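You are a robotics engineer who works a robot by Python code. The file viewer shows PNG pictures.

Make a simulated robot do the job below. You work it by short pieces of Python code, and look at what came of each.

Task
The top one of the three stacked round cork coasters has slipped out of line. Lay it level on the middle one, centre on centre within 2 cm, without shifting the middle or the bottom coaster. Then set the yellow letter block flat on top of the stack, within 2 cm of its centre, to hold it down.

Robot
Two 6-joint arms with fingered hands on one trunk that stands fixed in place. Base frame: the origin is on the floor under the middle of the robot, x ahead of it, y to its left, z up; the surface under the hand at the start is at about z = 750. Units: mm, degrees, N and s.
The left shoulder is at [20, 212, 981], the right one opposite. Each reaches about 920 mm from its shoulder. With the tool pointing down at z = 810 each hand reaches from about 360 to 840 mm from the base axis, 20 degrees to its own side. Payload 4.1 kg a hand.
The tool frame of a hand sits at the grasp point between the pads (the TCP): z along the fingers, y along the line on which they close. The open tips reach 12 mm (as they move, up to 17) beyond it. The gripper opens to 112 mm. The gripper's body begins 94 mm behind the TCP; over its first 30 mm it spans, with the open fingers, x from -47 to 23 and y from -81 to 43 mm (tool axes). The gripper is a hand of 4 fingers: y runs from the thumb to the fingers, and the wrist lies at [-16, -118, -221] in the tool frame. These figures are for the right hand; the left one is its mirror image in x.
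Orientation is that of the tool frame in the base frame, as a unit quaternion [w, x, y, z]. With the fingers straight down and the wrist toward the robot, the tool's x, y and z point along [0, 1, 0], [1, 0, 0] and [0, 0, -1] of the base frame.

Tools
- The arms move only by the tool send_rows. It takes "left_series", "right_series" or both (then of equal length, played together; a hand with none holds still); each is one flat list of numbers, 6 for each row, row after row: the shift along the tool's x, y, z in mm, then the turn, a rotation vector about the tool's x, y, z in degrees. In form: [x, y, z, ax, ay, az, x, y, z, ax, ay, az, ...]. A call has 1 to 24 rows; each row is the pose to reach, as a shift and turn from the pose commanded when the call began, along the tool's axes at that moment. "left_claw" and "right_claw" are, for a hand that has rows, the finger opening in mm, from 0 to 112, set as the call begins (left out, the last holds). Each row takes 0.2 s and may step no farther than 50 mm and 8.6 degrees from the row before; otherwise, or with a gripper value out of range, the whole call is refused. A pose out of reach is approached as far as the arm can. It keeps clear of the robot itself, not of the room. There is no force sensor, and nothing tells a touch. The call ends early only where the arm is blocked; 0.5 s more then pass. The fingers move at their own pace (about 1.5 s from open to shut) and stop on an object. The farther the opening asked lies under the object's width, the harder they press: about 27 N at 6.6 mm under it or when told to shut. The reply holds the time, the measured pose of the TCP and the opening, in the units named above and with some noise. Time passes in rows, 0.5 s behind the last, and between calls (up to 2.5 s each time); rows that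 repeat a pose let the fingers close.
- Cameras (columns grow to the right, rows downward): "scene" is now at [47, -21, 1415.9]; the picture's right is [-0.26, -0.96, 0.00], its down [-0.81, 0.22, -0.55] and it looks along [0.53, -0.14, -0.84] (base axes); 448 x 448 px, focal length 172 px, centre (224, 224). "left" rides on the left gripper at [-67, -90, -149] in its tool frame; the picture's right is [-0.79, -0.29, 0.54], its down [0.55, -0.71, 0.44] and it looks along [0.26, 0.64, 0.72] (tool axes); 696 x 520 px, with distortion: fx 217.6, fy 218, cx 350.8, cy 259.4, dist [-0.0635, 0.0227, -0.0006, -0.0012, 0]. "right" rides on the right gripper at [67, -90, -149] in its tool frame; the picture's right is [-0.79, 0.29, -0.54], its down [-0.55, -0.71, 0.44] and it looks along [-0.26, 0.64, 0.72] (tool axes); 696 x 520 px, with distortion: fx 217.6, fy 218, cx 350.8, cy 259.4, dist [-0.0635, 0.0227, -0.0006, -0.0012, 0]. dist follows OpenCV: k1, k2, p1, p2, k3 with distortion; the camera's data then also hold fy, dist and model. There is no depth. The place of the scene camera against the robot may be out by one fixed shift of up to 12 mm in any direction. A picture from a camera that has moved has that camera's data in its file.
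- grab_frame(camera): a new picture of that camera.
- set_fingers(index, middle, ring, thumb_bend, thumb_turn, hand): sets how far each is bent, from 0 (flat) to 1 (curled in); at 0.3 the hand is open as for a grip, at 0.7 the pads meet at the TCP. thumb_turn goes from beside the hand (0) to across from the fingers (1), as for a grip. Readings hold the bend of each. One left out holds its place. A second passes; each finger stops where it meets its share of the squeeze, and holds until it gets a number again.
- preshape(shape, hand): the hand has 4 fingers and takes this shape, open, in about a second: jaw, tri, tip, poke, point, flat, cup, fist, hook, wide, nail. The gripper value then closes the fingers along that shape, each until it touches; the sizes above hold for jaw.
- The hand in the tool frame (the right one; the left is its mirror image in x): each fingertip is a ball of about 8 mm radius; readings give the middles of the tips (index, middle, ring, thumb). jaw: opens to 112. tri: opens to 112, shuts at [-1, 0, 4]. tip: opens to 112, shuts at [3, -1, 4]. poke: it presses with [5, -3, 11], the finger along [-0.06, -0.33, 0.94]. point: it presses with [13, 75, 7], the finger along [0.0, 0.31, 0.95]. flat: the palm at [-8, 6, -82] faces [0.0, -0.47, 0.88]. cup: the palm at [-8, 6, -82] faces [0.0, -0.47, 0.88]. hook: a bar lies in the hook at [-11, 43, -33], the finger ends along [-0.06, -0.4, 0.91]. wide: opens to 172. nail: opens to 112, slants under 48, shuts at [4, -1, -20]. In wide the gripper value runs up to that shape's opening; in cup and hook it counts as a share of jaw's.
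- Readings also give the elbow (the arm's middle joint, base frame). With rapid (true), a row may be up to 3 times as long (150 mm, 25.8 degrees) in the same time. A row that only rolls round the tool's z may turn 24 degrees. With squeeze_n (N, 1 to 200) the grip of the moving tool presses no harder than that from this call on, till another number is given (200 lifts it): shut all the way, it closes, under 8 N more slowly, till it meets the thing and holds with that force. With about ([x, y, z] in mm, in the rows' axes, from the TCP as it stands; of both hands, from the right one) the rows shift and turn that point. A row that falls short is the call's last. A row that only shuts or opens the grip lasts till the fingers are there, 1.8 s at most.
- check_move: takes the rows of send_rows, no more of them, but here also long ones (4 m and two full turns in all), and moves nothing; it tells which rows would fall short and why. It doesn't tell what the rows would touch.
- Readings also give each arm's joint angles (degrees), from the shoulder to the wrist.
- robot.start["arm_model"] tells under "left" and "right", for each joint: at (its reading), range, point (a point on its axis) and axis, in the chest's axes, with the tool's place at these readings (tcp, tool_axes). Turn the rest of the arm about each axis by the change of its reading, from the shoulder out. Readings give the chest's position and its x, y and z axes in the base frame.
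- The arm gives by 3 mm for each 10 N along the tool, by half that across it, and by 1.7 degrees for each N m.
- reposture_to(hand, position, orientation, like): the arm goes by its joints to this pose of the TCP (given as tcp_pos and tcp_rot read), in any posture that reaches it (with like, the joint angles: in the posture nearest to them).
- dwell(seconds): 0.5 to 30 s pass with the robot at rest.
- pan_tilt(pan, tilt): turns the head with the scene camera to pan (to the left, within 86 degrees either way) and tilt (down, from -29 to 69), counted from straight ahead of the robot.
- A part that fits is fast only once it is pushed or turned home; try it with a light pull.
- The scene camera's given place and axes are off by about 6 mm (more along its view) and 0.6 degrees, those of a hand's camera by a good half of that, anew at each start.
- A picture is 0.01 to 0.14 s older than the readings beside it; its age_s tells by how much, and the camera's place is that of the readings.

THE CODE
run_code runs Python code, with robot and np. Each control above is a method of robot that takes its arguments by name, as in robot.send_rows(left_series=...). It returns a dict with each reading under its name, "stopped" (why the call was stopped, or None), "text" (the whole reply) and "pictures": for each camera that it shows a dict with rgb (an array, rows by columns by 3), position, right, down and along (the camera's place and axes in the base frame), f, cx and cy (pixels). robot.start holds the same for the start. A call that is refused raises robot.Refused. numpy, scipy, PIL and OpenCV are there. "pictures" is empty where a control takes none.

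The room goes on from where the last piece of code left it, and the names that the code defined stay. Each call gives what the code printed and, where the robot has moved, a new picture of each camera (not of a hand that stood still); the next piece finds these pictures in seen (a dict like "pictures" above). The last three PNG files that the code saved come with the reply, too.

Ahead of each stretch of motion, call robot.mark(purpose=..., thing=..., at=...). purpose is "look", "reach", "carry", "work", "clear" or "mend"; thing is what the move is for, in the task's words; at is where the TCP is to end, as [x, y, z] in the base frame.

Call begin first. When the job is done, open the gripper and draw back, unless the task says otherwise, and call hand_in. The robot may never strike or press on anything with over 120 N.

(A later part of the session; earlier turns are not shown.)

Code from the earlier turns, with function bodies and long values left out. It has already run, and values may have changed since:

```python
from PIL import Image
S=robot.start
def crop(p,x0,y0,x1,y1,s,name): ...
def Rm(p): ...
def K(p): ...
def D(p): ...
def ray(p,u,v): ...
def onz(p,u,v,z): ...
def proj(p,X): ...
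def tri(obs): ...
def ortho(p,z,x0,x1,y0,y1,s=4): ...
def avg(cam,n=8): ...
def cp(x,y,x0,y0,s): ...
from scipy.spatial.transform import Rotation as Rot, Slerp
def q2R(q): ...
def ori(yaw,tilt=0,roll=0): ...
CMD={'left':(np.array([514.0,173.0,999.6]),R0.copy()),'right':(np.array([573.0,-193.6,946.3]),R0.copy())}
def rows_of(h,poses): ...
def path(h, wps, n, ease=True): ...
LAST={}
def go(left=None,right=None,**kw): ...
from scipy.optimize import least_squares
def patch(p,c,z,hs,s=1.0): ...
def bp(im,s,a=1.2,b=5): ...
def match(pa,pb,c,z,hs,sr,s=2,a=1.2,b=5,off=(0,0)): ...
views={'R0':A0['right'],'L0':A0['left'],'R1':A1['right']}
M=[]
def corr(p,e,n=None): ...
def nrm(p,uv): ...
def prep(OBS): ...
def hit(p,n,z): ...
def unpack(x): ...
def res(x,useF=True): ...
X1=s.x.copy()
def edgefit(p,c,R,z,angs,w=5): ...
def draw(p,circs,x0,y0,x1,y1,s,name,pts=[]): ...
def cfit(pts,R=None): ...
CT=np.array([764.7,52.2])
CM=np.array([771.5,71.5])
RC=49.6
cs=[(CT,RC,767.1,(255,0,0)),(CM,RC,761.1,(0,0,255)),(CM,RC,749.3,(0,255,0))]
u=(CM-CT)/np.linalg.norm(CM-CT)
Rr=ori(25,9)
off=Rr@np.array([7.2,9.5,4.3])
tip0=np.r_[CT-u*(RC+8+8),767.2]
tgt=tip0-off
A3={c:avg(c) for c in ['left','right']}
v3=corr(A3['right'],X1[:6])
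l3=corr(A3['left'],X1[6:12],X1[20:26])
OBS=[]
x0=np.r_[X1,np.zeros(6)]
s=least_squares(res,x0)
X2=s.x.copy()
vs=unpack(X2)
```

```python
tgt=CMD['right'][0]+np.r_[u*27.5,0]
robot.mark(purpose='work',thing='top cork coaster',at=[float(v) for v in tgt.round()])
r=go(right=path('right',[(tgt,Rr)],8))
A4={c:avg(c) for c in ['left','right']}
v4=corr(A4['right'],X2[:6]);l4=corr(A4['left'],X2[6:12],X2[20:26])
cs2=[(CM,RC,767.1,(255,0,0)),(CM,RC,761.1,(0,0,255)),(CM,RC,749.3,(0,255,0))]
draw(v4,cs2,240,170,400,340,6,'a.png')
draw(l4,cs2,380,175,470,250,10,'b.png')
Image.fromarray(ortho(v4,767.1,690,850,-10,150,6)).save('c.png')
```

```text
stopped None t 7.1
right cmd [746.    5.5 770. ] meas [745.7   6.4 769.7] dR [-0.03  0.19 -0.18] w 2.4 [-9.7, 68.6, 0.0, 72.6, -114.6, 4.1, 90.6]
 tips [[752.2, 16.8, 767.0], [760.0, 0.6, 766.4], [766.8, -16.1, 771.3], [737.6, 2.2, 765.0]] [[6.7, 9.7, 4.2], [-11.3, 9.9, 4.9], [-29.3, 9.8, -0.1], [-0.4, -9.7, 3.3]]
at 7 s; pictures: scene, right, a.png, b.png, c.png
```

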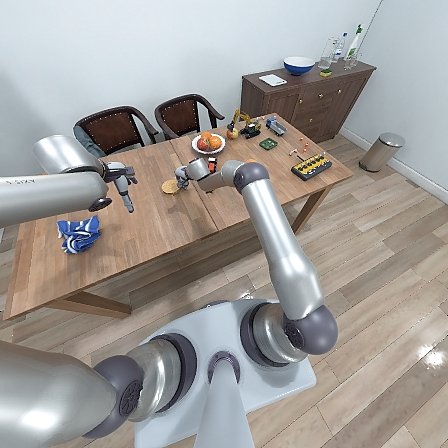

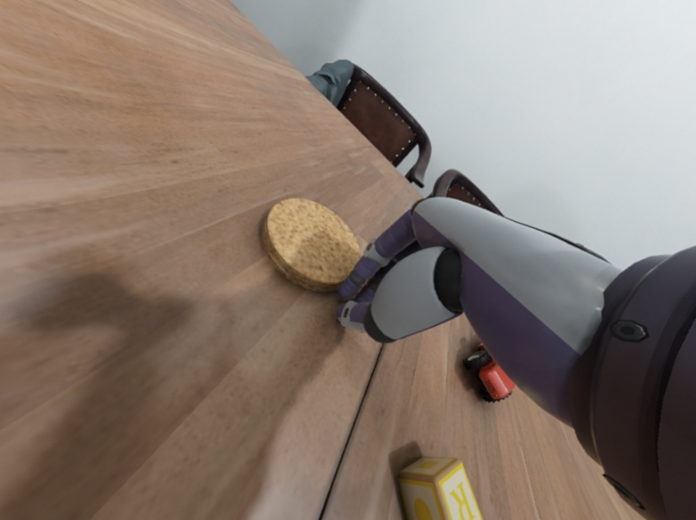

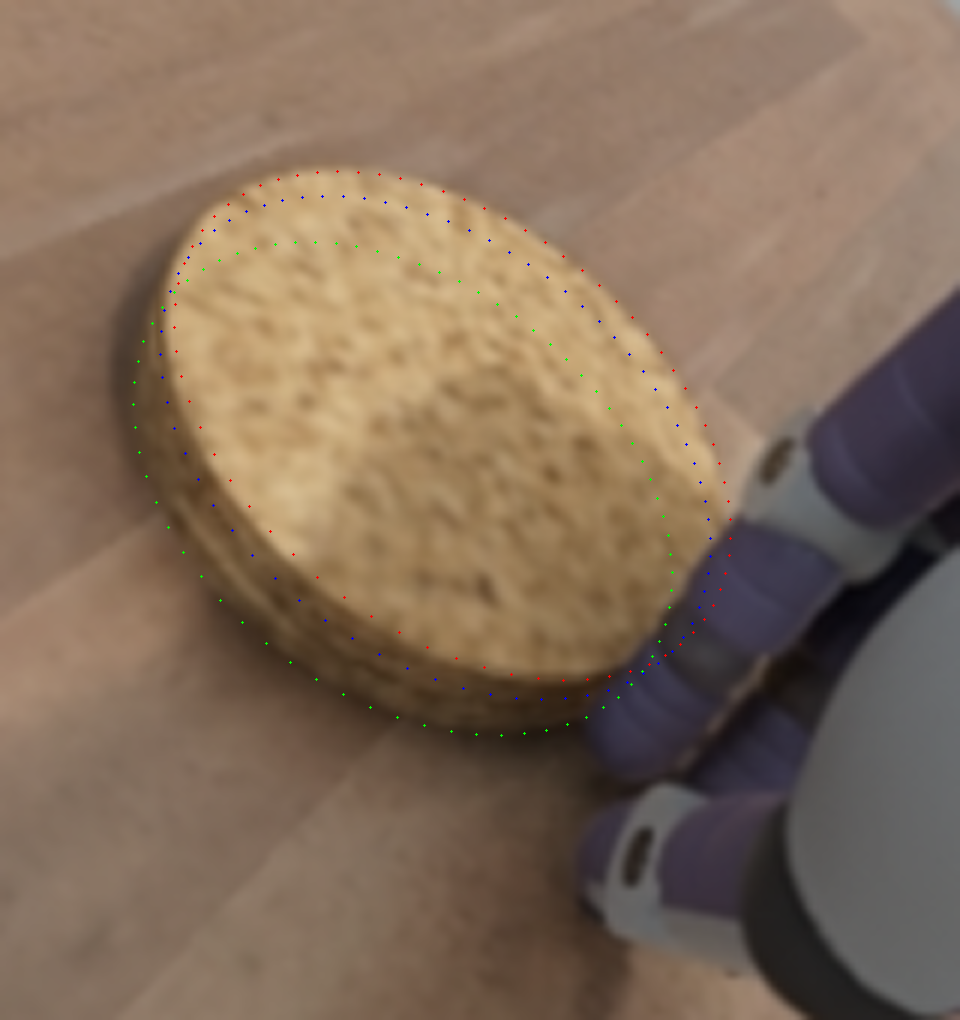

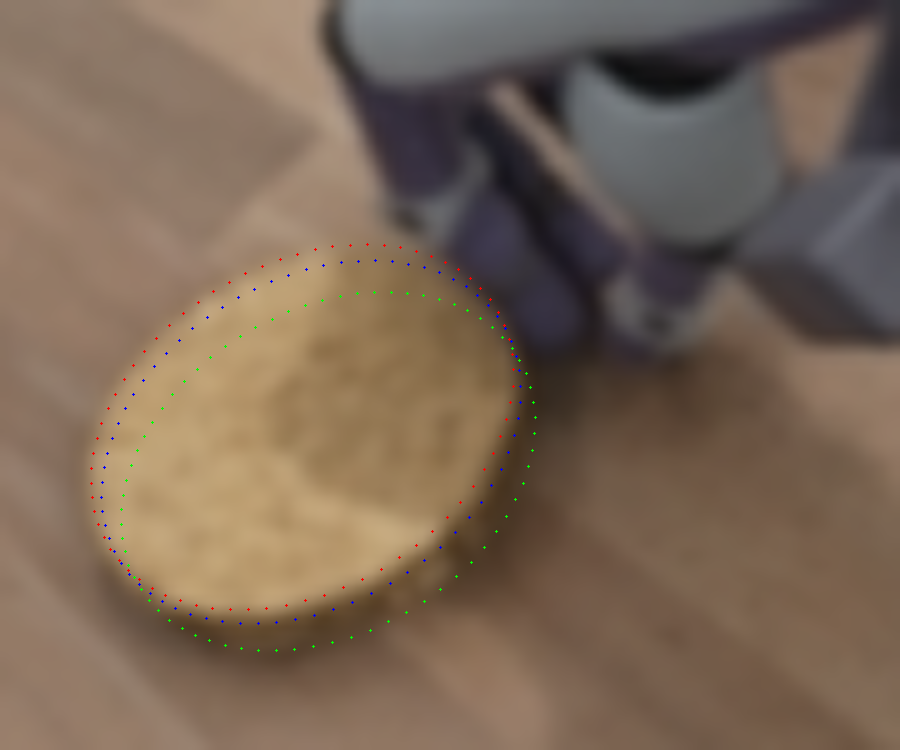

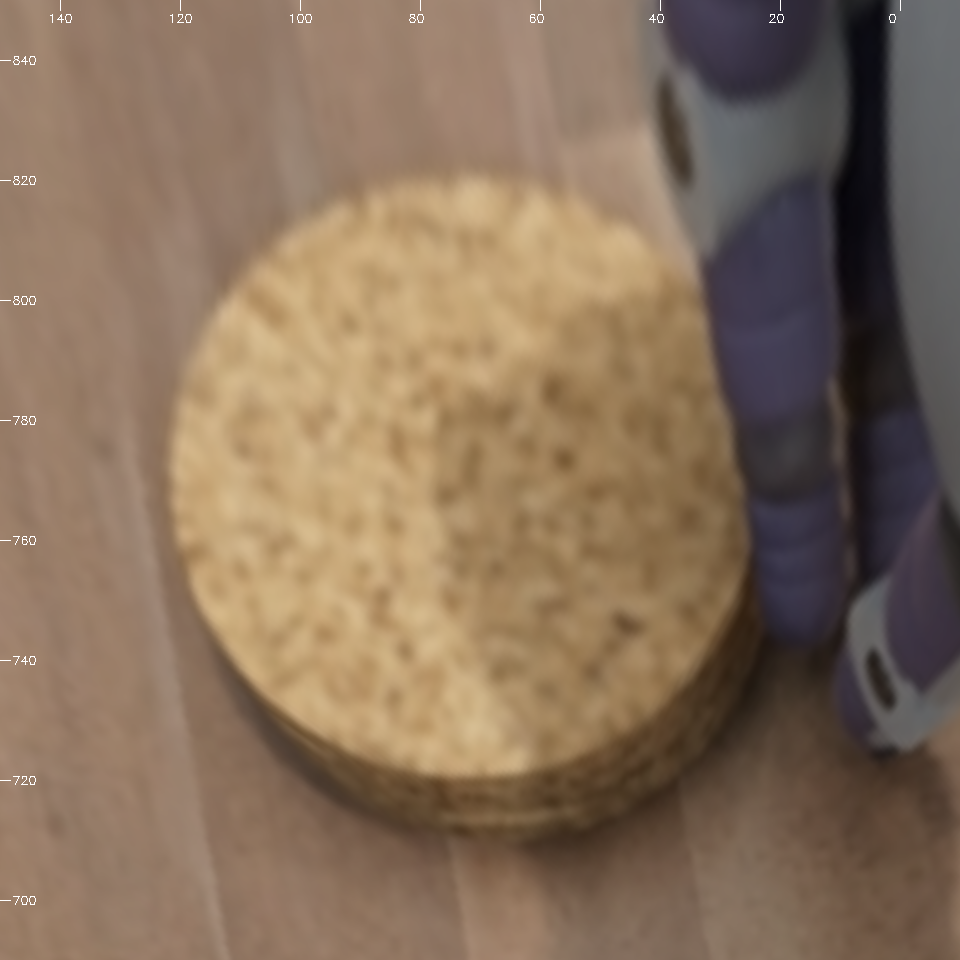

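```python
AM=S['arm_model'];CH=np.array([0,0,981.])
def fk(h,q):
    m=AM[h];R=np.eye(3);t=np.zeros(3);pts=[]
    for i in range(7):
        a=np.array(m['axis'][i]);p=np.array(m['point'][i]);pts.append(R@p+t+CH)
        if not a.any(): continue
        Ri=Rot.from_rotvec(a/np.linalg.norm(a)*(q[i]-m['at'][i]),degrees=True).as_matrix()
        t=R@(p-Ri@p)+t;R=R@Ri
    return R@np.array(m['tcp'])+t+CH,R@np.array(m['tool_axes']).T,pts
def ik(h,p,R,q0):
    def f(x):
        q=np.insert(x,2,0);pp,RR,_=fk(h,q);return np.r_[pp-p,3*Rot.from_matrix(RR@R.T).as_rotvec(degrees=True),1e-3*(x-np.delete(q0,2))]
    s=least_squares(f,np.delete(q0,2));return np.insert(s.x,2,0),np.linalg.norm(s.fun[:6])
qr=np.array(LAST['r']['right_joint angles']);print(fk('right',qr)[0])
for yaw in (15,25,35,45):
    for t in (5,8,11):
        q,e=ik('right',np.array([771,72,788.]),ori(yaw,t),qr);print(yaw,t,q.round(0),round(e,1))
print(ik('right',np.array([695,-126,770.]),ori(52,8),qr))
Image.fromarray(np.hstack([ortho(vs[k],780.5,655,735,-165,-85,5) for k in ['R3','R1','R0']])).save('a.png')
Image.fromarray(np.hstack([ortho(vs[k],749.2,655,755,-175,-75,5) for k in ['R3','L0']])).save('b.png')
```

```text
[744.89271559   7.18050779 769.37240819]
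15 5 [-24.  87.   0.  27. -37.  36.  26.] 0.0
15 8 [-23.  80.   0.  48. -58.  23.  48.] 0.0
15 11 [-20.  77.   0.  58. -84.  17.  74.] 0.0
25 5 [-23.  89.   0.  18. -21.  38.   4.] 3.0
25 8 [-22.  82.   0.  36. -28.  26.  12.] 0.0
25 11 [-21.  78.   0.  51. -47.  14.  31.] 0.0
35 5 [-21.  89.   0.  15. -10.  40. -14.] 9.1
35 8 [-21.  89.   0.  15.  -7.  39. -17.] 2.9
35 11 [-14.  74.   0.  62. -95.  -1.  67.] 13.3
45 5 [-20.  89.   0.  13.   0.  43. -30.] 17.5
45 8 [-19.  89.   0.  12.   3.  42. -33.] 12.1
45 11 [  -8.   89.    0.   17. -162.  -39.  127.] 4.6
(array([   8.01842648,   60.69262356,    0.        ,   75.16873417,
       -132.83289326,  -27.53159716,   75.74688739]), np.float64(2.5554363474772686e-05))
at 7 s; pictures: a.png, b.png
```

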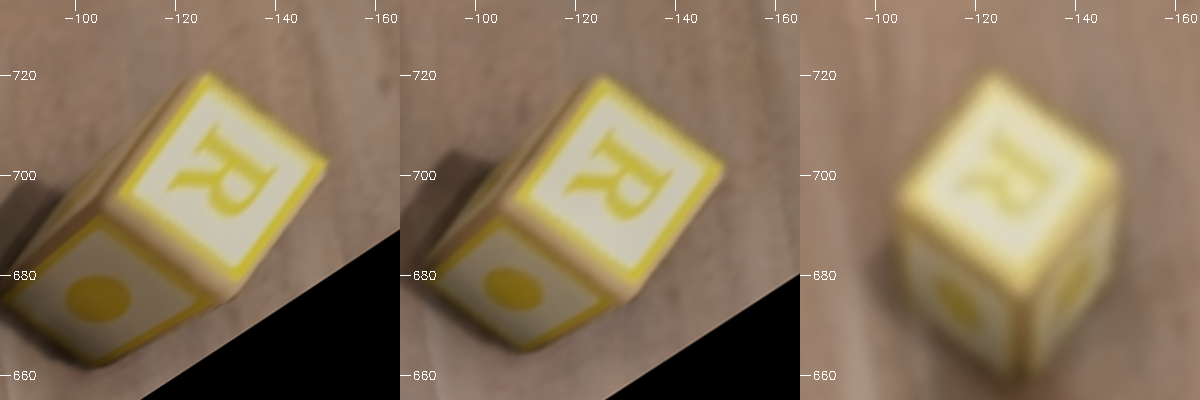

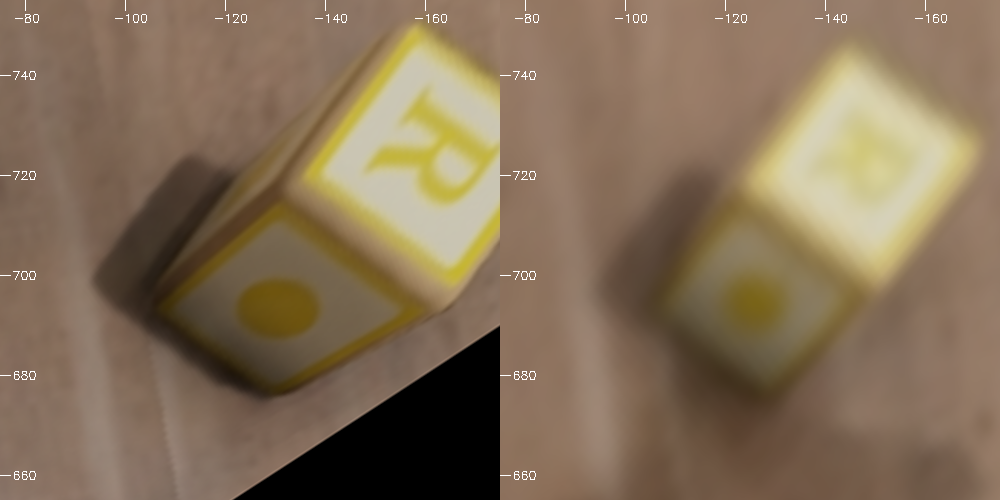

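```python
B=np.array([698,-126.5]);YB=-36;TL=8
Rg=ori(YB,TL)
# grasp point: midway between thumb and the index/middle pair
g_tool=np.array([-0.7,-0.5,3.5])
pg=np.r_[B,766.5]-Rg@g_tool;print(pg)
save=CMD['right']
p1=path('right',[(save[0]+np.r_[-u*12,8],ori(24,9)),([730,-35,812],ori(8,8.5))],5)
CMD['right']=p1[-1]
p2=path('right',[(pg+[0,0,45],Rg)],9)
CMD['right']=(pg,Rg)
Rp=ori(8,TL);CS=np.array([771,72.]);pl=np.r_[CS,766.5+18]-Rp@g_tool
p3=path('right',[(pg+[1,4,38],ori(-34,TL)),((pg+pl)/2+[0,0,48],ori(-14,TL)),(pl+[0,0,22],Rp)],14)
CMD['right']=save
q=qr.copy()
for p,R in p1+p2+[(pg,Rg)]+p3+[(pl,Rp)]:
    q,e=ik('right',p,R,q);print(p.round(0),q.round(0),round(e,1))
print(robot.check_move(right_series=rows_of('right',[p1[-1],p2[-1],(pg,Rg),p3[6],p3[-1],(pl,Rp)]))['text'])
```

```text
[ 698.41794461 -125.93840695  770.03552479]
[743.  -2. 775.] [  -9.   67.    0.   74. -120.    4.   96.] 0.0
[739. -13. 785.] [  -8.   65.    0.   77. -124.    5.  100.] 0.0
[735. -25. 796.] [  -9.   62.    0.   80. -122.    9.  103.] 0.0
[731. -32. 806.] [ -10.   61.    0.   83. -118.   15.  104.] 0.0
[730. -35. 812.] [ -12.   60.    0.   84. -114.   18.  104.] 0.0
[728. -40. 812.] [ -12.   60.    0.   85. -114.   20.  106.] 0.0
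[725. -49. 812.] [ -12.   59.    0.   86. -113.   24.  108.] 0.0
[721. -60. 813.] [ -13.   59.    0.   88. -111.   28.  111.] 0.0
[717. -74. 813.] [ -14.   58.    0.   89. -108.   33.  114.] 0.0
[712. -87. 814.] [ -14.   58.    0.   90. -104.   38.  116.] 0.0
[ 707. -101.  814.] [ -15.   58.    0.   90. -100.   42.  118.] 0.0
[ 703. -112.  815.] [-16.  58.   0.  89. -97.  46. 120.] 0.0
[ 700. -121.  815.] [-16.  59.   0.  89. -94.  49. 121.] 0.0
[ 698. -126.  815.] [-16.  59.   0.  88. -92.  50. 122.] 0.0
[ 698. -126.  770.] [-14.  63.   0.  89. -98.  50. 127.] 0.0
[ 698. -126.  780.] [-15.  62.   0.  89. -97.  49. 126.] 0.0
[ 699. -124.  796.] [-15.  60.   0.  89. -95.  49. 124.] 0.0
[ 699. -122.  809.] [-16.  59.   0.  89. -94.  49. 122.] 0.0
[ 703. -113.  815.] [-16.  59.   0.  88. -94.  47. 120.] 0.0
[709. -94. 820.] [-17.  59.   0.  87. -94.  45. 117.] 0.0
[719. -68. 824.] [-18.  61.   0.  83. -93.  43. 112.] 0.0
[729. -41. 827.] [-20.  63.   0.  79. -92.  40. 106.] 0.0
[738. -18. 827.] [-20.  65.   0.  75. -90.  37. 100.] 0.0
[746.   3. 826.] [-21.  67.   0.  71. -87.  34.  94.] 0.0
[753.  23. 823.] [-22.  69.   0.  67. -84.  32.  87.] 0.0
[759.  41. 819.] [-23.  72.   0.  61. -79.  30.  80.] 0.0
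[765.  55. 816.] [-23.  75.   0.  56. -73.  29.  71.] 0.0
[769.  66. 812.] [-24.  77.   0.  51. -67.  29.  63.] 0.0
[771.  73. 810.] [-24.  79.   0.  47. -62.  29.  58.] 0.0
[771.  73. 788.] [-23.  80.   0.  49. -67.  27.  62.] 0.0
every row is in reach
right fingertips at the last pose, as now bent (base frame): [[779.0, 81.0, 785.0], [783.0, 63.0, 784.0], [784.0, 46.0, 789.0], [761.0, 72.0, 784.0]]
at 7 s; pictures: scene
```

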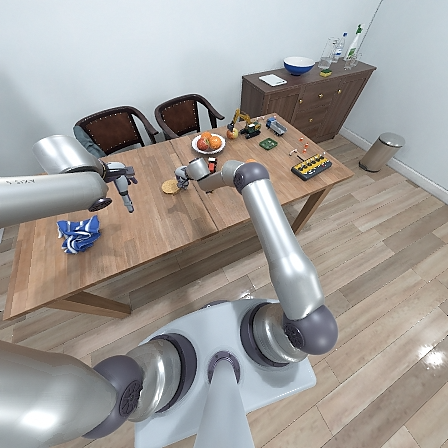

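```python
robot.mark(purpose='clear',thing='top cork coaster',at=[730,-35,812])
r=go(right=p1)
robot.mark(purpose='reach',thing='yellow letter block',at=[698,-126,770])
r=go(right=p2,right_claw=60)
A5={c:avg(c,4) for c in ['left','right']}
print(robot.check_move(right_series=[0]*6)['text'])
v5=corr(A5['right'],X2[:6]);l5=corr(A5['left'],X2[6:12],X2[20:26])
def cube(c,yaw,z0,a=32):
    Rz=Rot.from_euler('z',yaw,degrees=True).as_matrix()
    return [np.r_[c,z0]+Rz@np.array([i*a/2,j*a/2,k*a]) for i in(-1,1) for j in(-1,1) for k in(0,1)]
draw(v5,[],250,230,420,400,5,'a.png',cube(B,YB,749.5))
draw(l5,cs2,380,120,560,250,5,'b.png',cube(B,YB,749.5))
```

```text
stopped None t 8.7
right cmd [730. -35. 812.] meas [730.2 -34.1 812.4] dR [ 0.15 -0.03 -0.1 ] w 2.4 [-11.8, 60.1, 0.0, 83.8, -114.0, 18.4, 104.0]
 tips [[739.4, -26.1, 809.7], [742.2, -43.8, 809.0], [743.8, -61.8, 813.9], [721.2, -35.7, 807.7]] [[6.7, 9.7, 4.2], [-11.3, 9.9, 4.9], [-29.3, 9.8, -0.1], [-0.4, -9.7, 3.3]]
stopped None t 11.0
right cmd [ 698.4 -125.9  815. ] meas [ 698.1 -124.7  813.9] dR [ 0.09  0.12 -0.1 ] w 59.3 [-16.2, 58.8, 0.0, 88.2, -92.0, 50.2, 121.4]
 tips [[733.5, -140.2, 814.3], [722.8, -155.8, 814.8], [709.8, -172.5, 818.1], [667.3, -102.1, 805.9]] [[8.3, 37.4, 4.8], [-10.6, 38.1, 4.3], [-31.7, 37.8, 1.0], [0.1, -38.9, 2.7]]
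every row is in reach
right fingertips at the last pose, as now bent (base frame): [[734.0, -140.0, 815.0], [722.0, -157.0, 816.0], [710.0, -174.0, 820.0], [667.0, -103.0, 807.0]]
at 11 s; pictures: scene, right, a.png, b.png
```

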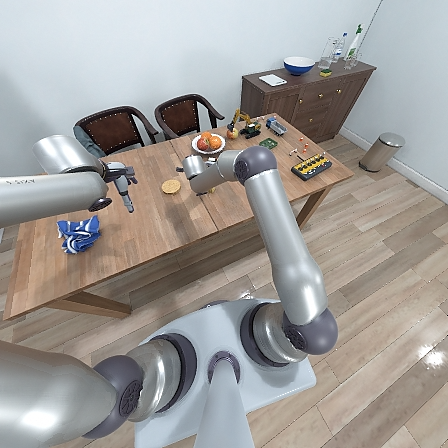

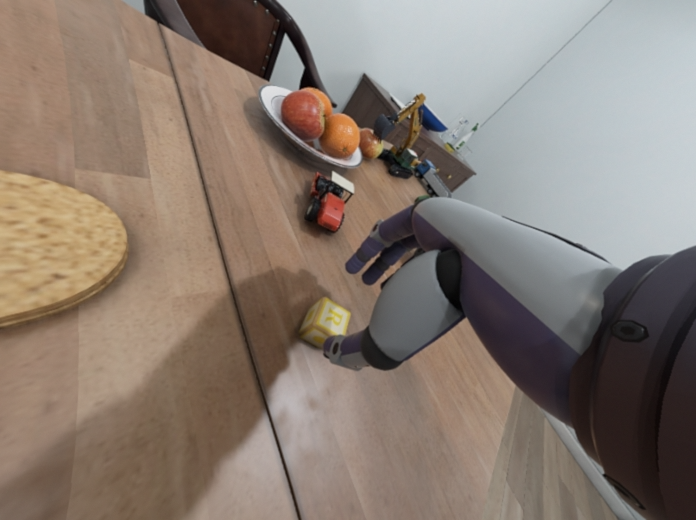

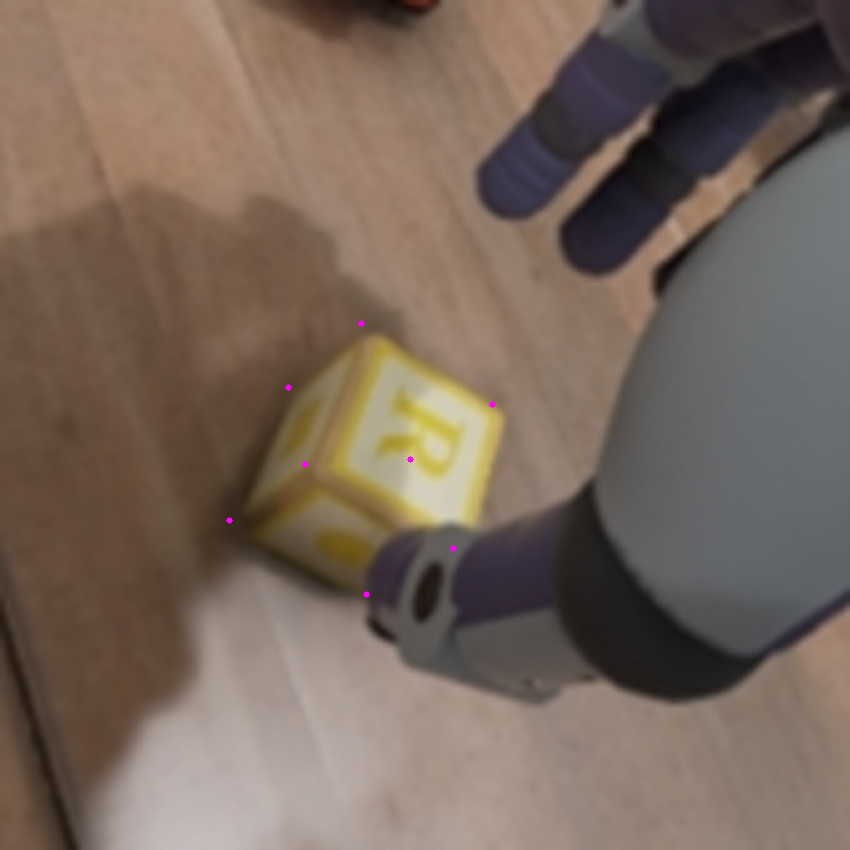

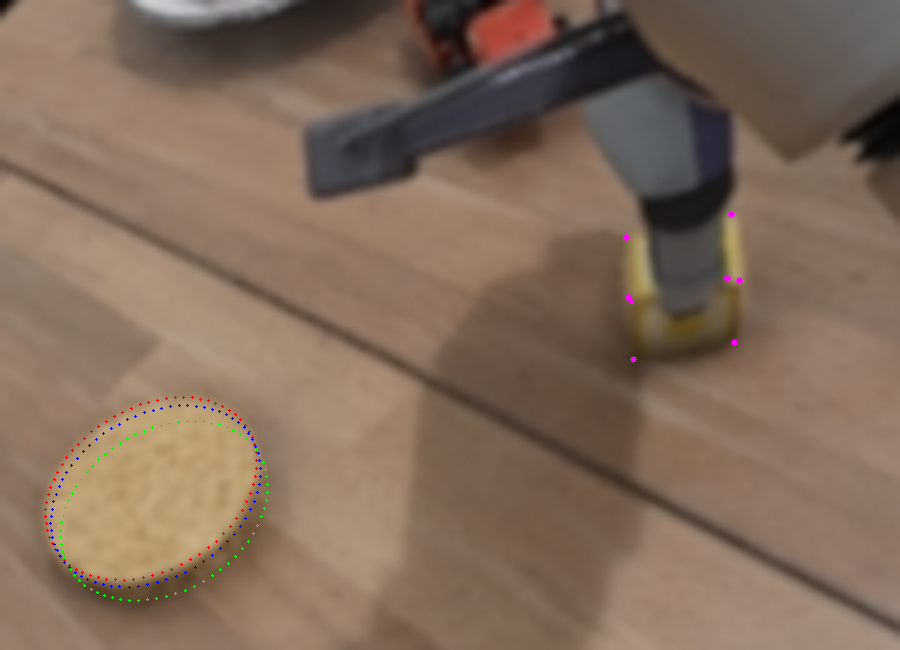

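```python
pg=pg+[-1,-2,0.5]
r=go(right=path('right',[(pg,Rg)],5))
r=go(right=[(pg,Rg)],right_claw=20,squeeze_n=12)
A6={c:avg(c,3) for c in ['left','right']}
print(robot.check_move(right_series=[0]*6)['text'])
crop(A6['right'],290,230,420,360,7,'a.png')
crop(A6['left'],470,140,560,210,9,'b.png')
```

```text
stopped None t 12.3
right cmd [ 697.4 -127.9  770.5] meas [ 697.3 -127.8  769.2] dR [-0.07  0.17 -0.11] w 59.3 [-14.1, 62.6, 0.0, 89.0, -97.8, 49.5, 127.4]
 tips [[732.7, -143.3, 769.6], [722.0, -159.0, 770.2], [709.0, -175.5, 773.5], [666.5, -105.2, 761.2]] [[8.3, 37.4, 4.8], [-10.6, 38.1, 4.3], [-31.7, 37.8, 1.0], [0.1, -38.9, 2.7]]
stopped None t 13.7
right cmd [ 697.4 -127.9  770.5] meas [ 697.4 -127.6  769.6] dR [ 0.09  0.12 -0.1 ] w 30.2 [-14.1, 62.6, 0.0, 89.0, -97.8, 49.5, 127.4]
 tips [[719.3, -133.4, 768.6], [708.8, -149.5, 767.9], [693.4, -161.7, 771.1], [678.8, -113.9, 763.4]] [[8.2, 20.8, 3.9], [-11.0, 21.7, 4.7], [-29.9, 16.9, 0.8], [0.1, -23.7, 3.0]]
every row is in reach
right fingertips at the last pose, as now bent (base frame): [[719.0, -134.0, 769.0], [709.0, -150.0, 770.0], [693.0, -162.0, 772.0], [678.0, -114.0, 764.0]]
at 14 s; pictures: scene, right, a.png, b.png
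```

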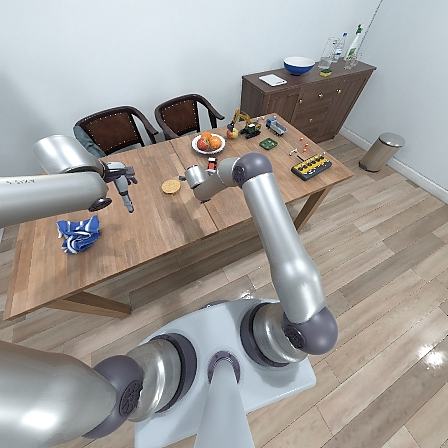

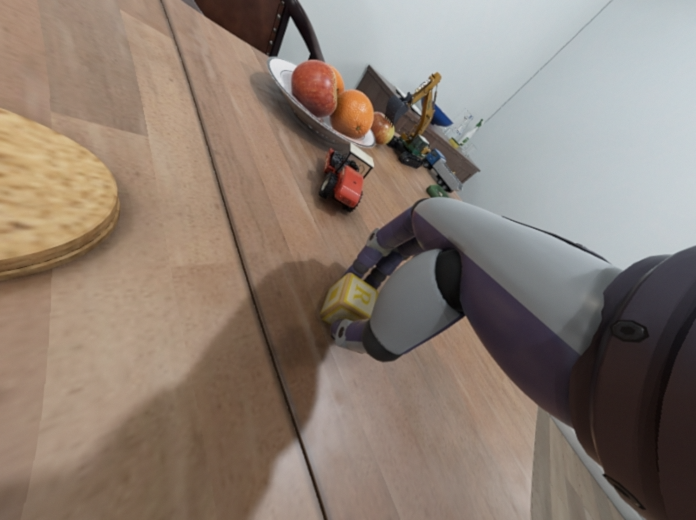

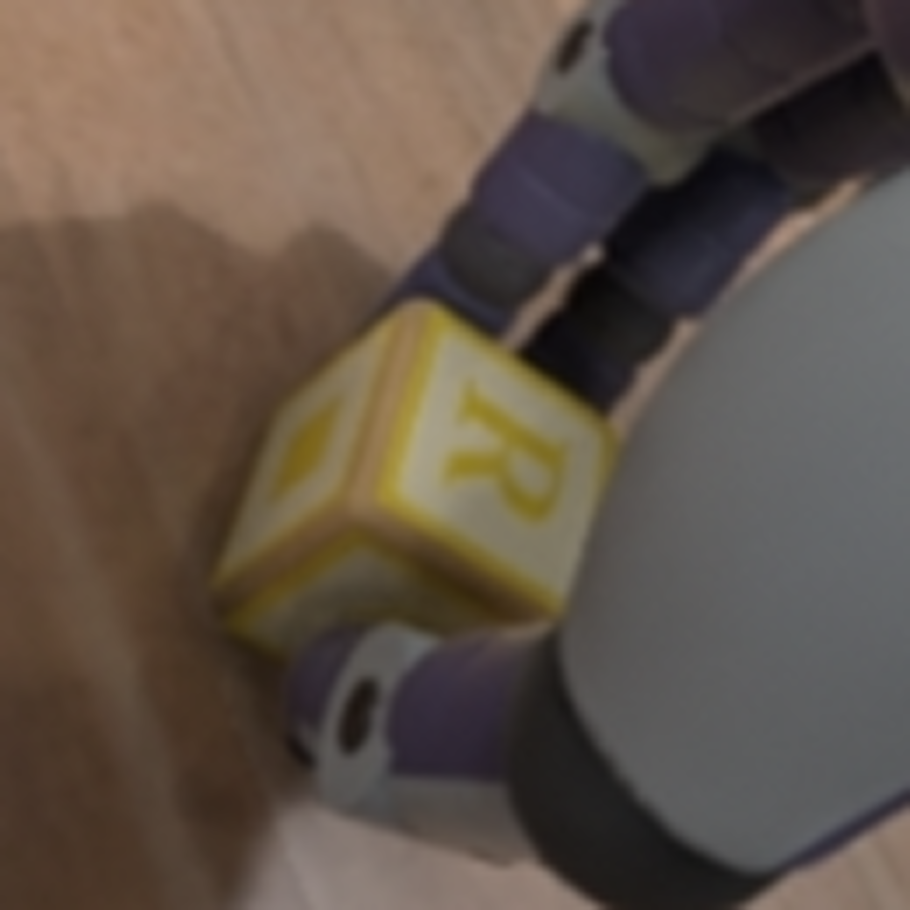

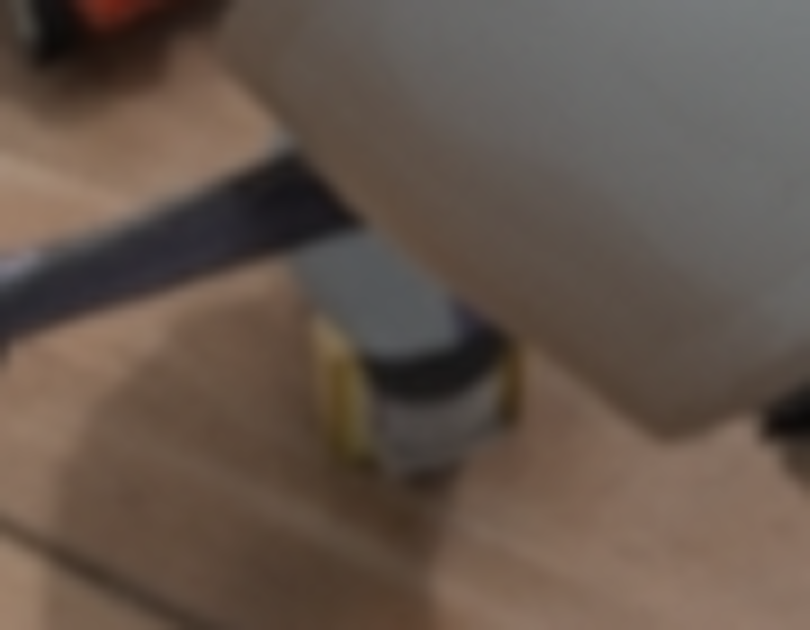

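```python
d_tool=Rg.T@(np.array([696.6,-127.7,765.5])-pg)
pl=np.r_[CS,765.5+17.9]-Rp@d_tool;print(pl)
p3=path('right',[(pg+[1,4,38],ori(-34,TL)),((pg+pl)/2+[0,0,46],ori(-14,TL)),(pl+[0,0,14],Rp)],15)
robot.mark(purpose='carry',thing='yellow letter block',at=[float(v) for v in pl.round()])
r=go(right=p3)
A7={c:avg(c,4) for c in ['left','right']}
v7=corr(A7['right'],X2[:6]);l7=corr(A7['left'],X2[6:12],X2[20:26])
cb=cube(CS,8,767.1+14)
draw(v7,cs2,270,230,420,380,6,'a.png',cb)
draw(l7,cs2,370,165,470,250,9,'b.png',cb)
crop(A7['right'],290,230,420,360,7,'c.png')
```

```text
[771.7539915   72.39669646 788.43552479]
stopped None t 17.1
right cmd [771.8  72.4 802.4] meas [770.7  73.7 802.1] dR [ 0.03 -0.21 -0.11] w 28.5 [-24.1, 79.4, 0.0, 47.9, -64.5, 28.0, 60.2]
 tips [[790.5, 84.7, 801.2], [794.1, 65.8, 800.5], [791.5, 46.4, 803.7], [747.9, 70.6, 795.7]] [[8.2, 20.8, 3.9], [-11.0, 21.7, 4.7], [-29.9, 16.9, 0.8], [0.1, -23.7, 3.0]]
at 17 s; pictures: scene, right, a.png, b.png, c.png
```

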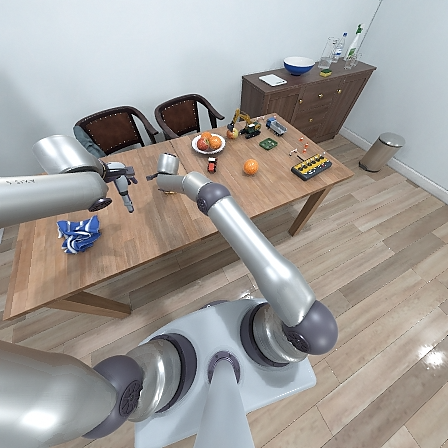

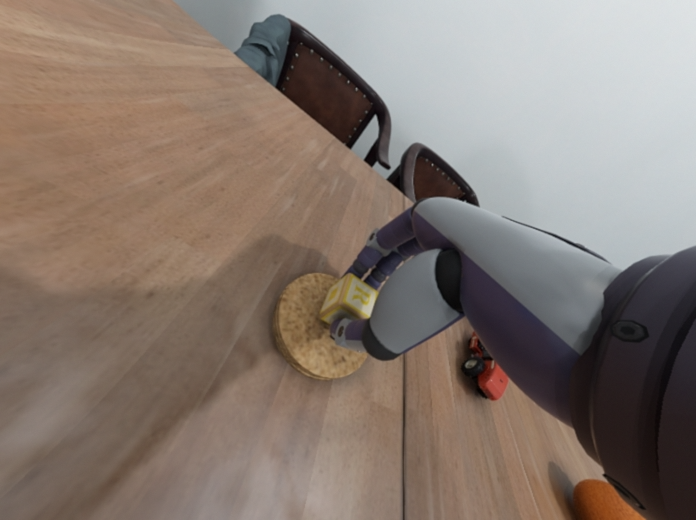

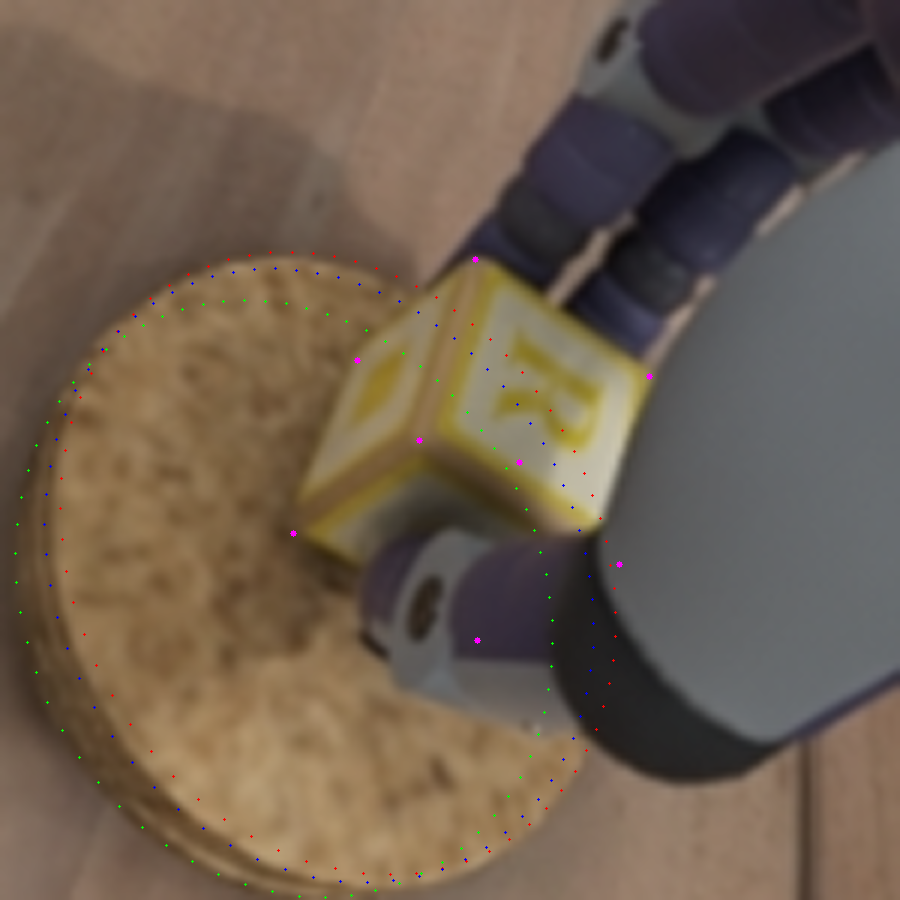

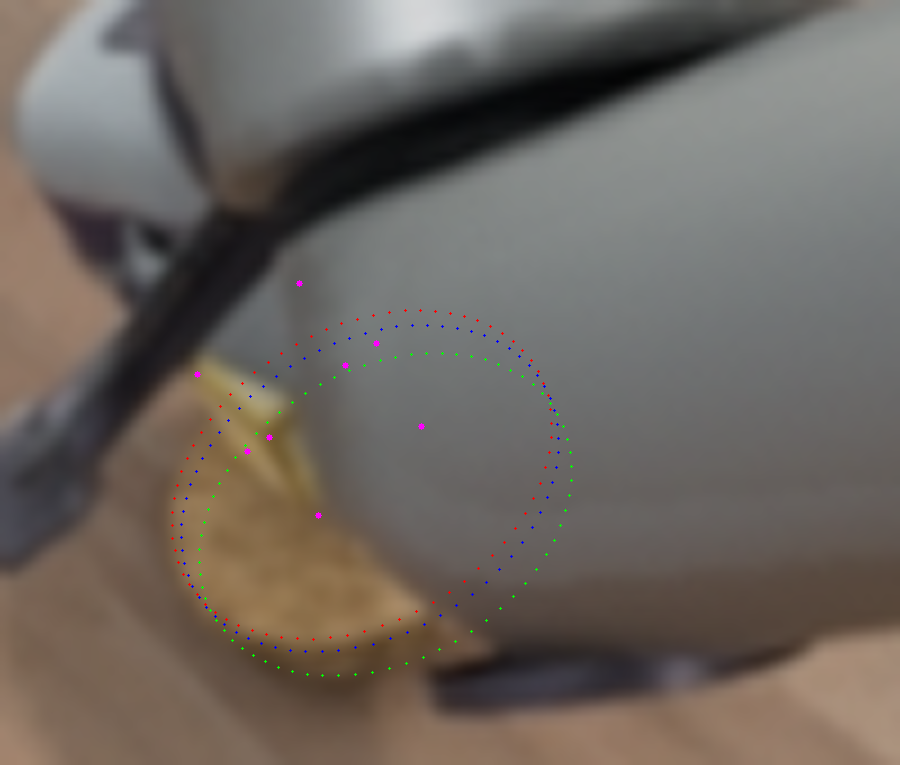

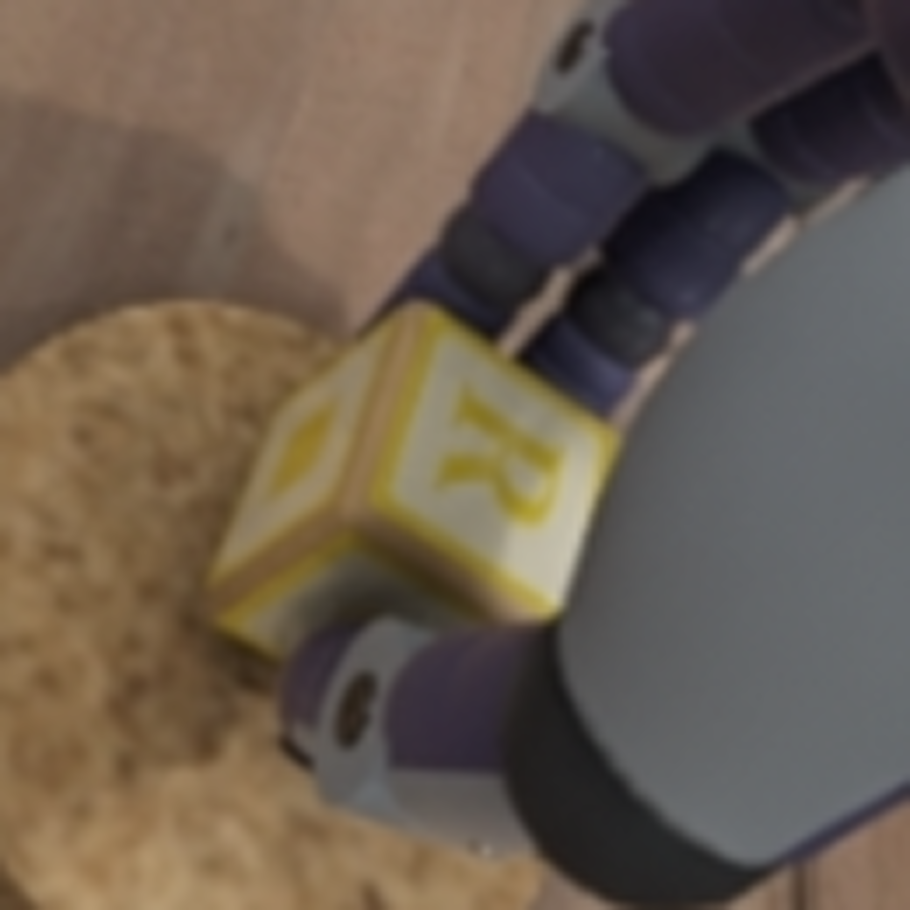

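```python
pd=pl+[0.3,-0.7,-0.7]
r=go(right=path('right',[(pd,Rp)],5))
robot.mark(purpose='clear',thing='yellow letter block',at=[float(v) for v in pd.round()])
r=go(right=[(pd,Rp)],right_claw=58)
A8={c:avg(c,3) for c in ['right']}
v8=corr(A8['right'],X2[:6])
draw(v8,cs2,270,220,420,370,6,'a.png',cube(CS,8,767.1))
print(robot.check_move(right_series=[0]*6)['text'])
```

```text
stopped None t 18.5
right cmd [772.1  71.7 787.7] meas [773.4  72.  788.4] dR [ 0.04 -0.37 -0.11] w 28.4 [-23.3, 80.4, 0.0, 48.2, -66.9, 26.9, 62.5]
 tips [[793.2, 83.0, 787.6], [796.9, 64.1, 786.9], [794.2, 44.7, 790.1], [750.6, 68.9, 782.0]] [[8.2, 20.8, 3.9], [-11.0, 21.7, 4.7], [-29.9, 16.9, 0.8], [0.1, -23.7, 3.0]]
stopped None t 20.1
right cmd [772.1  71.7 787.7] meas [773.5  71.9 788. ] dR [ 0.04 -0.37 -0.11] w 56.0 [-23.3, 80.4, 0.0, 48.2, -67.0, 26.9, 62.6]
 tips [[809.5, 86.1, 788.5], [811.6, 66.4, 788.7], [814.3, 45.2, 792.5], [736.1, 66.9, 779.4]] [[9.1, 37.3, 5.0], [-10.7, 36.7, 4.7], [-32.0, 37.0, 0.9], [0.2, -38.6, 3.0]]
every row is in reach
right fingertips at the last pose, as now bent (base frame): [[807.0, 86.0, 788.0], [810.0, 66.0, 788.0], [813.0, 45.0, 792.0], [735.0, 67.0, 779.0]]
at 20 s; pictures: scene, right, a.png
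```

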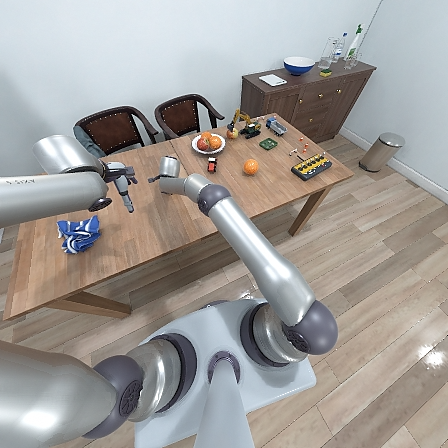

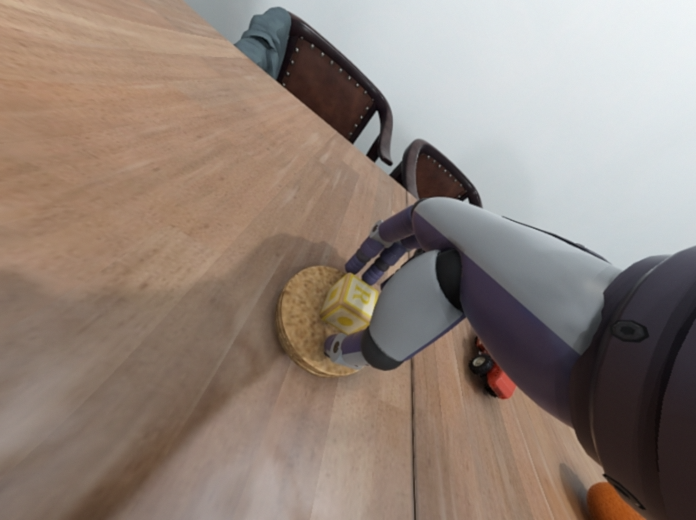

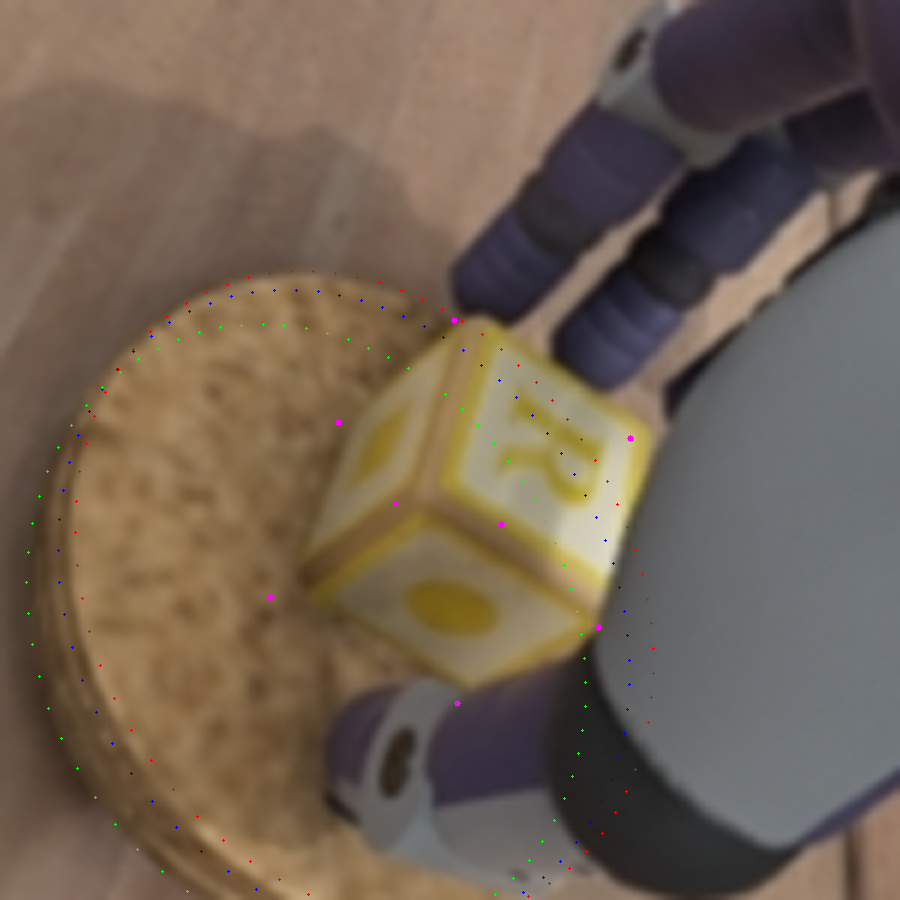

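```python
end=np.array([640,-70,900.])
pz=path('right',[(pd+[-1,0,48],Rp),(end,ori(0,4))],13)
robot.mark(purpose='clear',thing='yellow letter block',at=[640,-70,900])
r=go(right=pz,right_claw=112)
A9={c:avg(c,6) for c in ['left','right']}
v9=corr(A9['right'],X2[:6]);l9=corr(A9['left'],X2[6:12],X2[20:26])
c0=proj(v9,[771,72,770])[0].astype(int)
draw(v9,cs2,c0[0]-60,c0[1]-55,c0[0]+60,c0[1]+55,8,'a.png',cube(CS,8,767.1))
draw(l9,cs2,380,185,450,250,12,'b.png',cube(CS,8,767.1))
Image.fromarray(np.hstack([ortho(v9,799,710,830,10,130,4),ortho(l9,799,710,830,10,130,4)])).save('c.png')
```

```text
stopped None t 23.2
right cmd [640. -70. 900.] meas [640.4 -72.2 899.7] dR [ 0.08  0.03 -0.08] w 107.5 [-17.5, 41.0, 0.0, 104.6, -96.7, 26.5, 98.3]
 tips [[703.2, -60.5, 899.9], [705.2, -83.8, 900.3], [704.5, -106.6, 902.5], [576.6, -72.1, 892.3]] [[11.8, 62.6, 4.2], [-11.5, 64.7, 3.9], [-34.3, 64.2, 1.6], [0.0, -64.2, 3.0]]
at 23 s; pictures: scene, right, a.png, b.png, c.png
```

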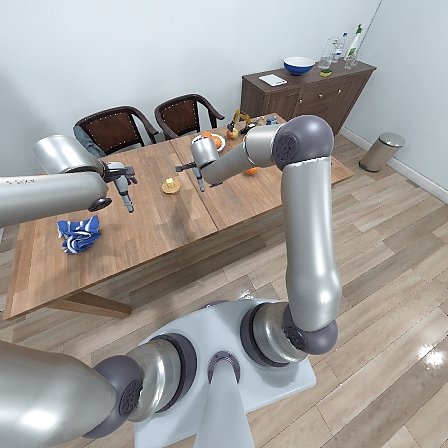

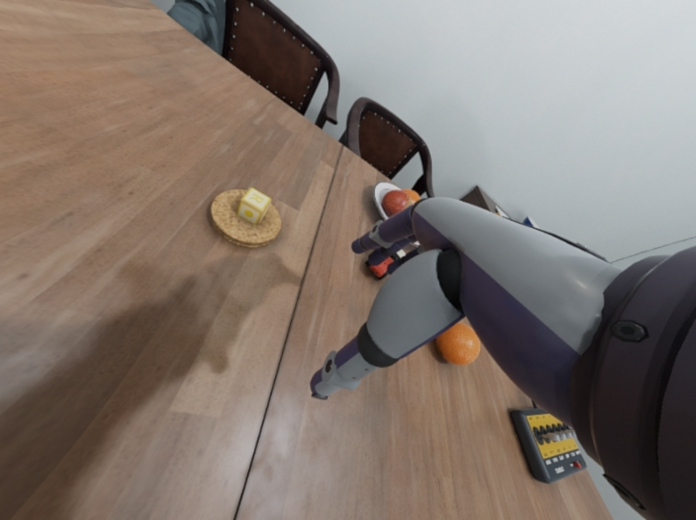

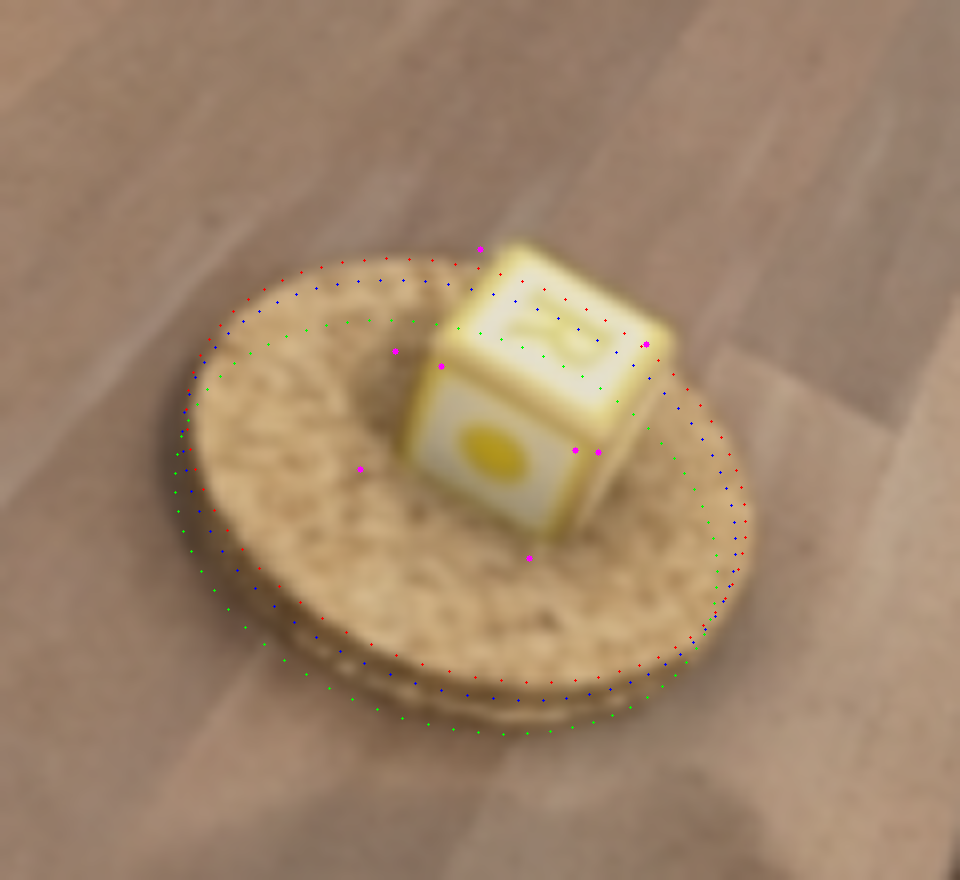

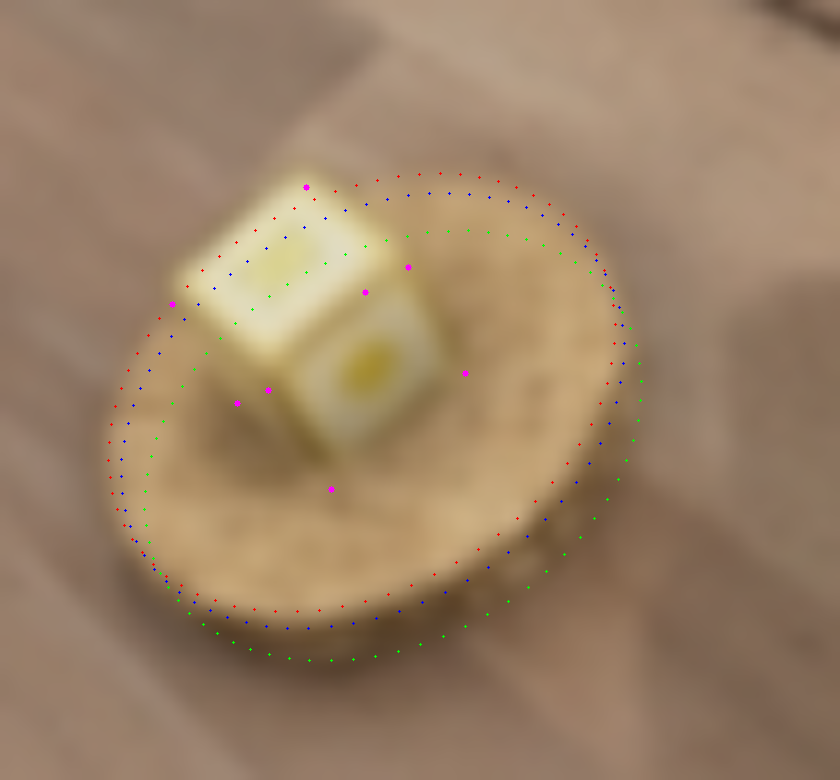

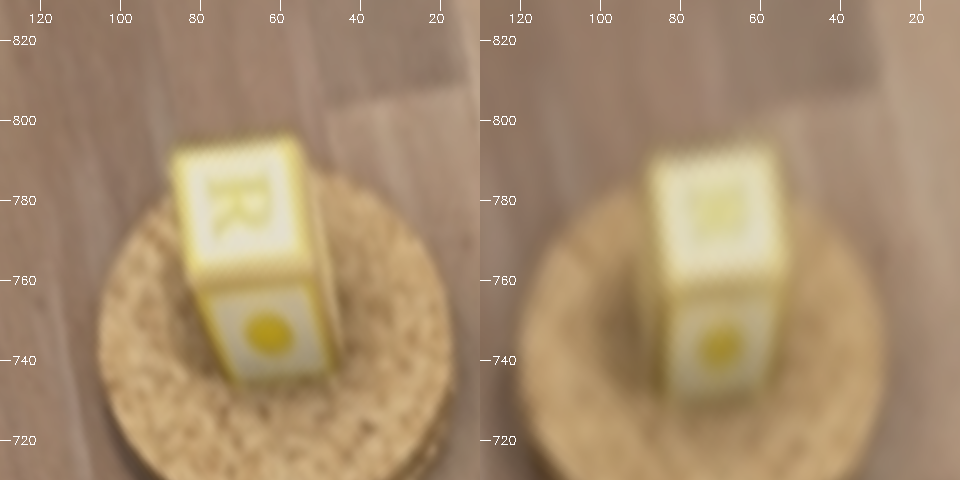

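Request:
hand_in()

```text
Handed in.
```

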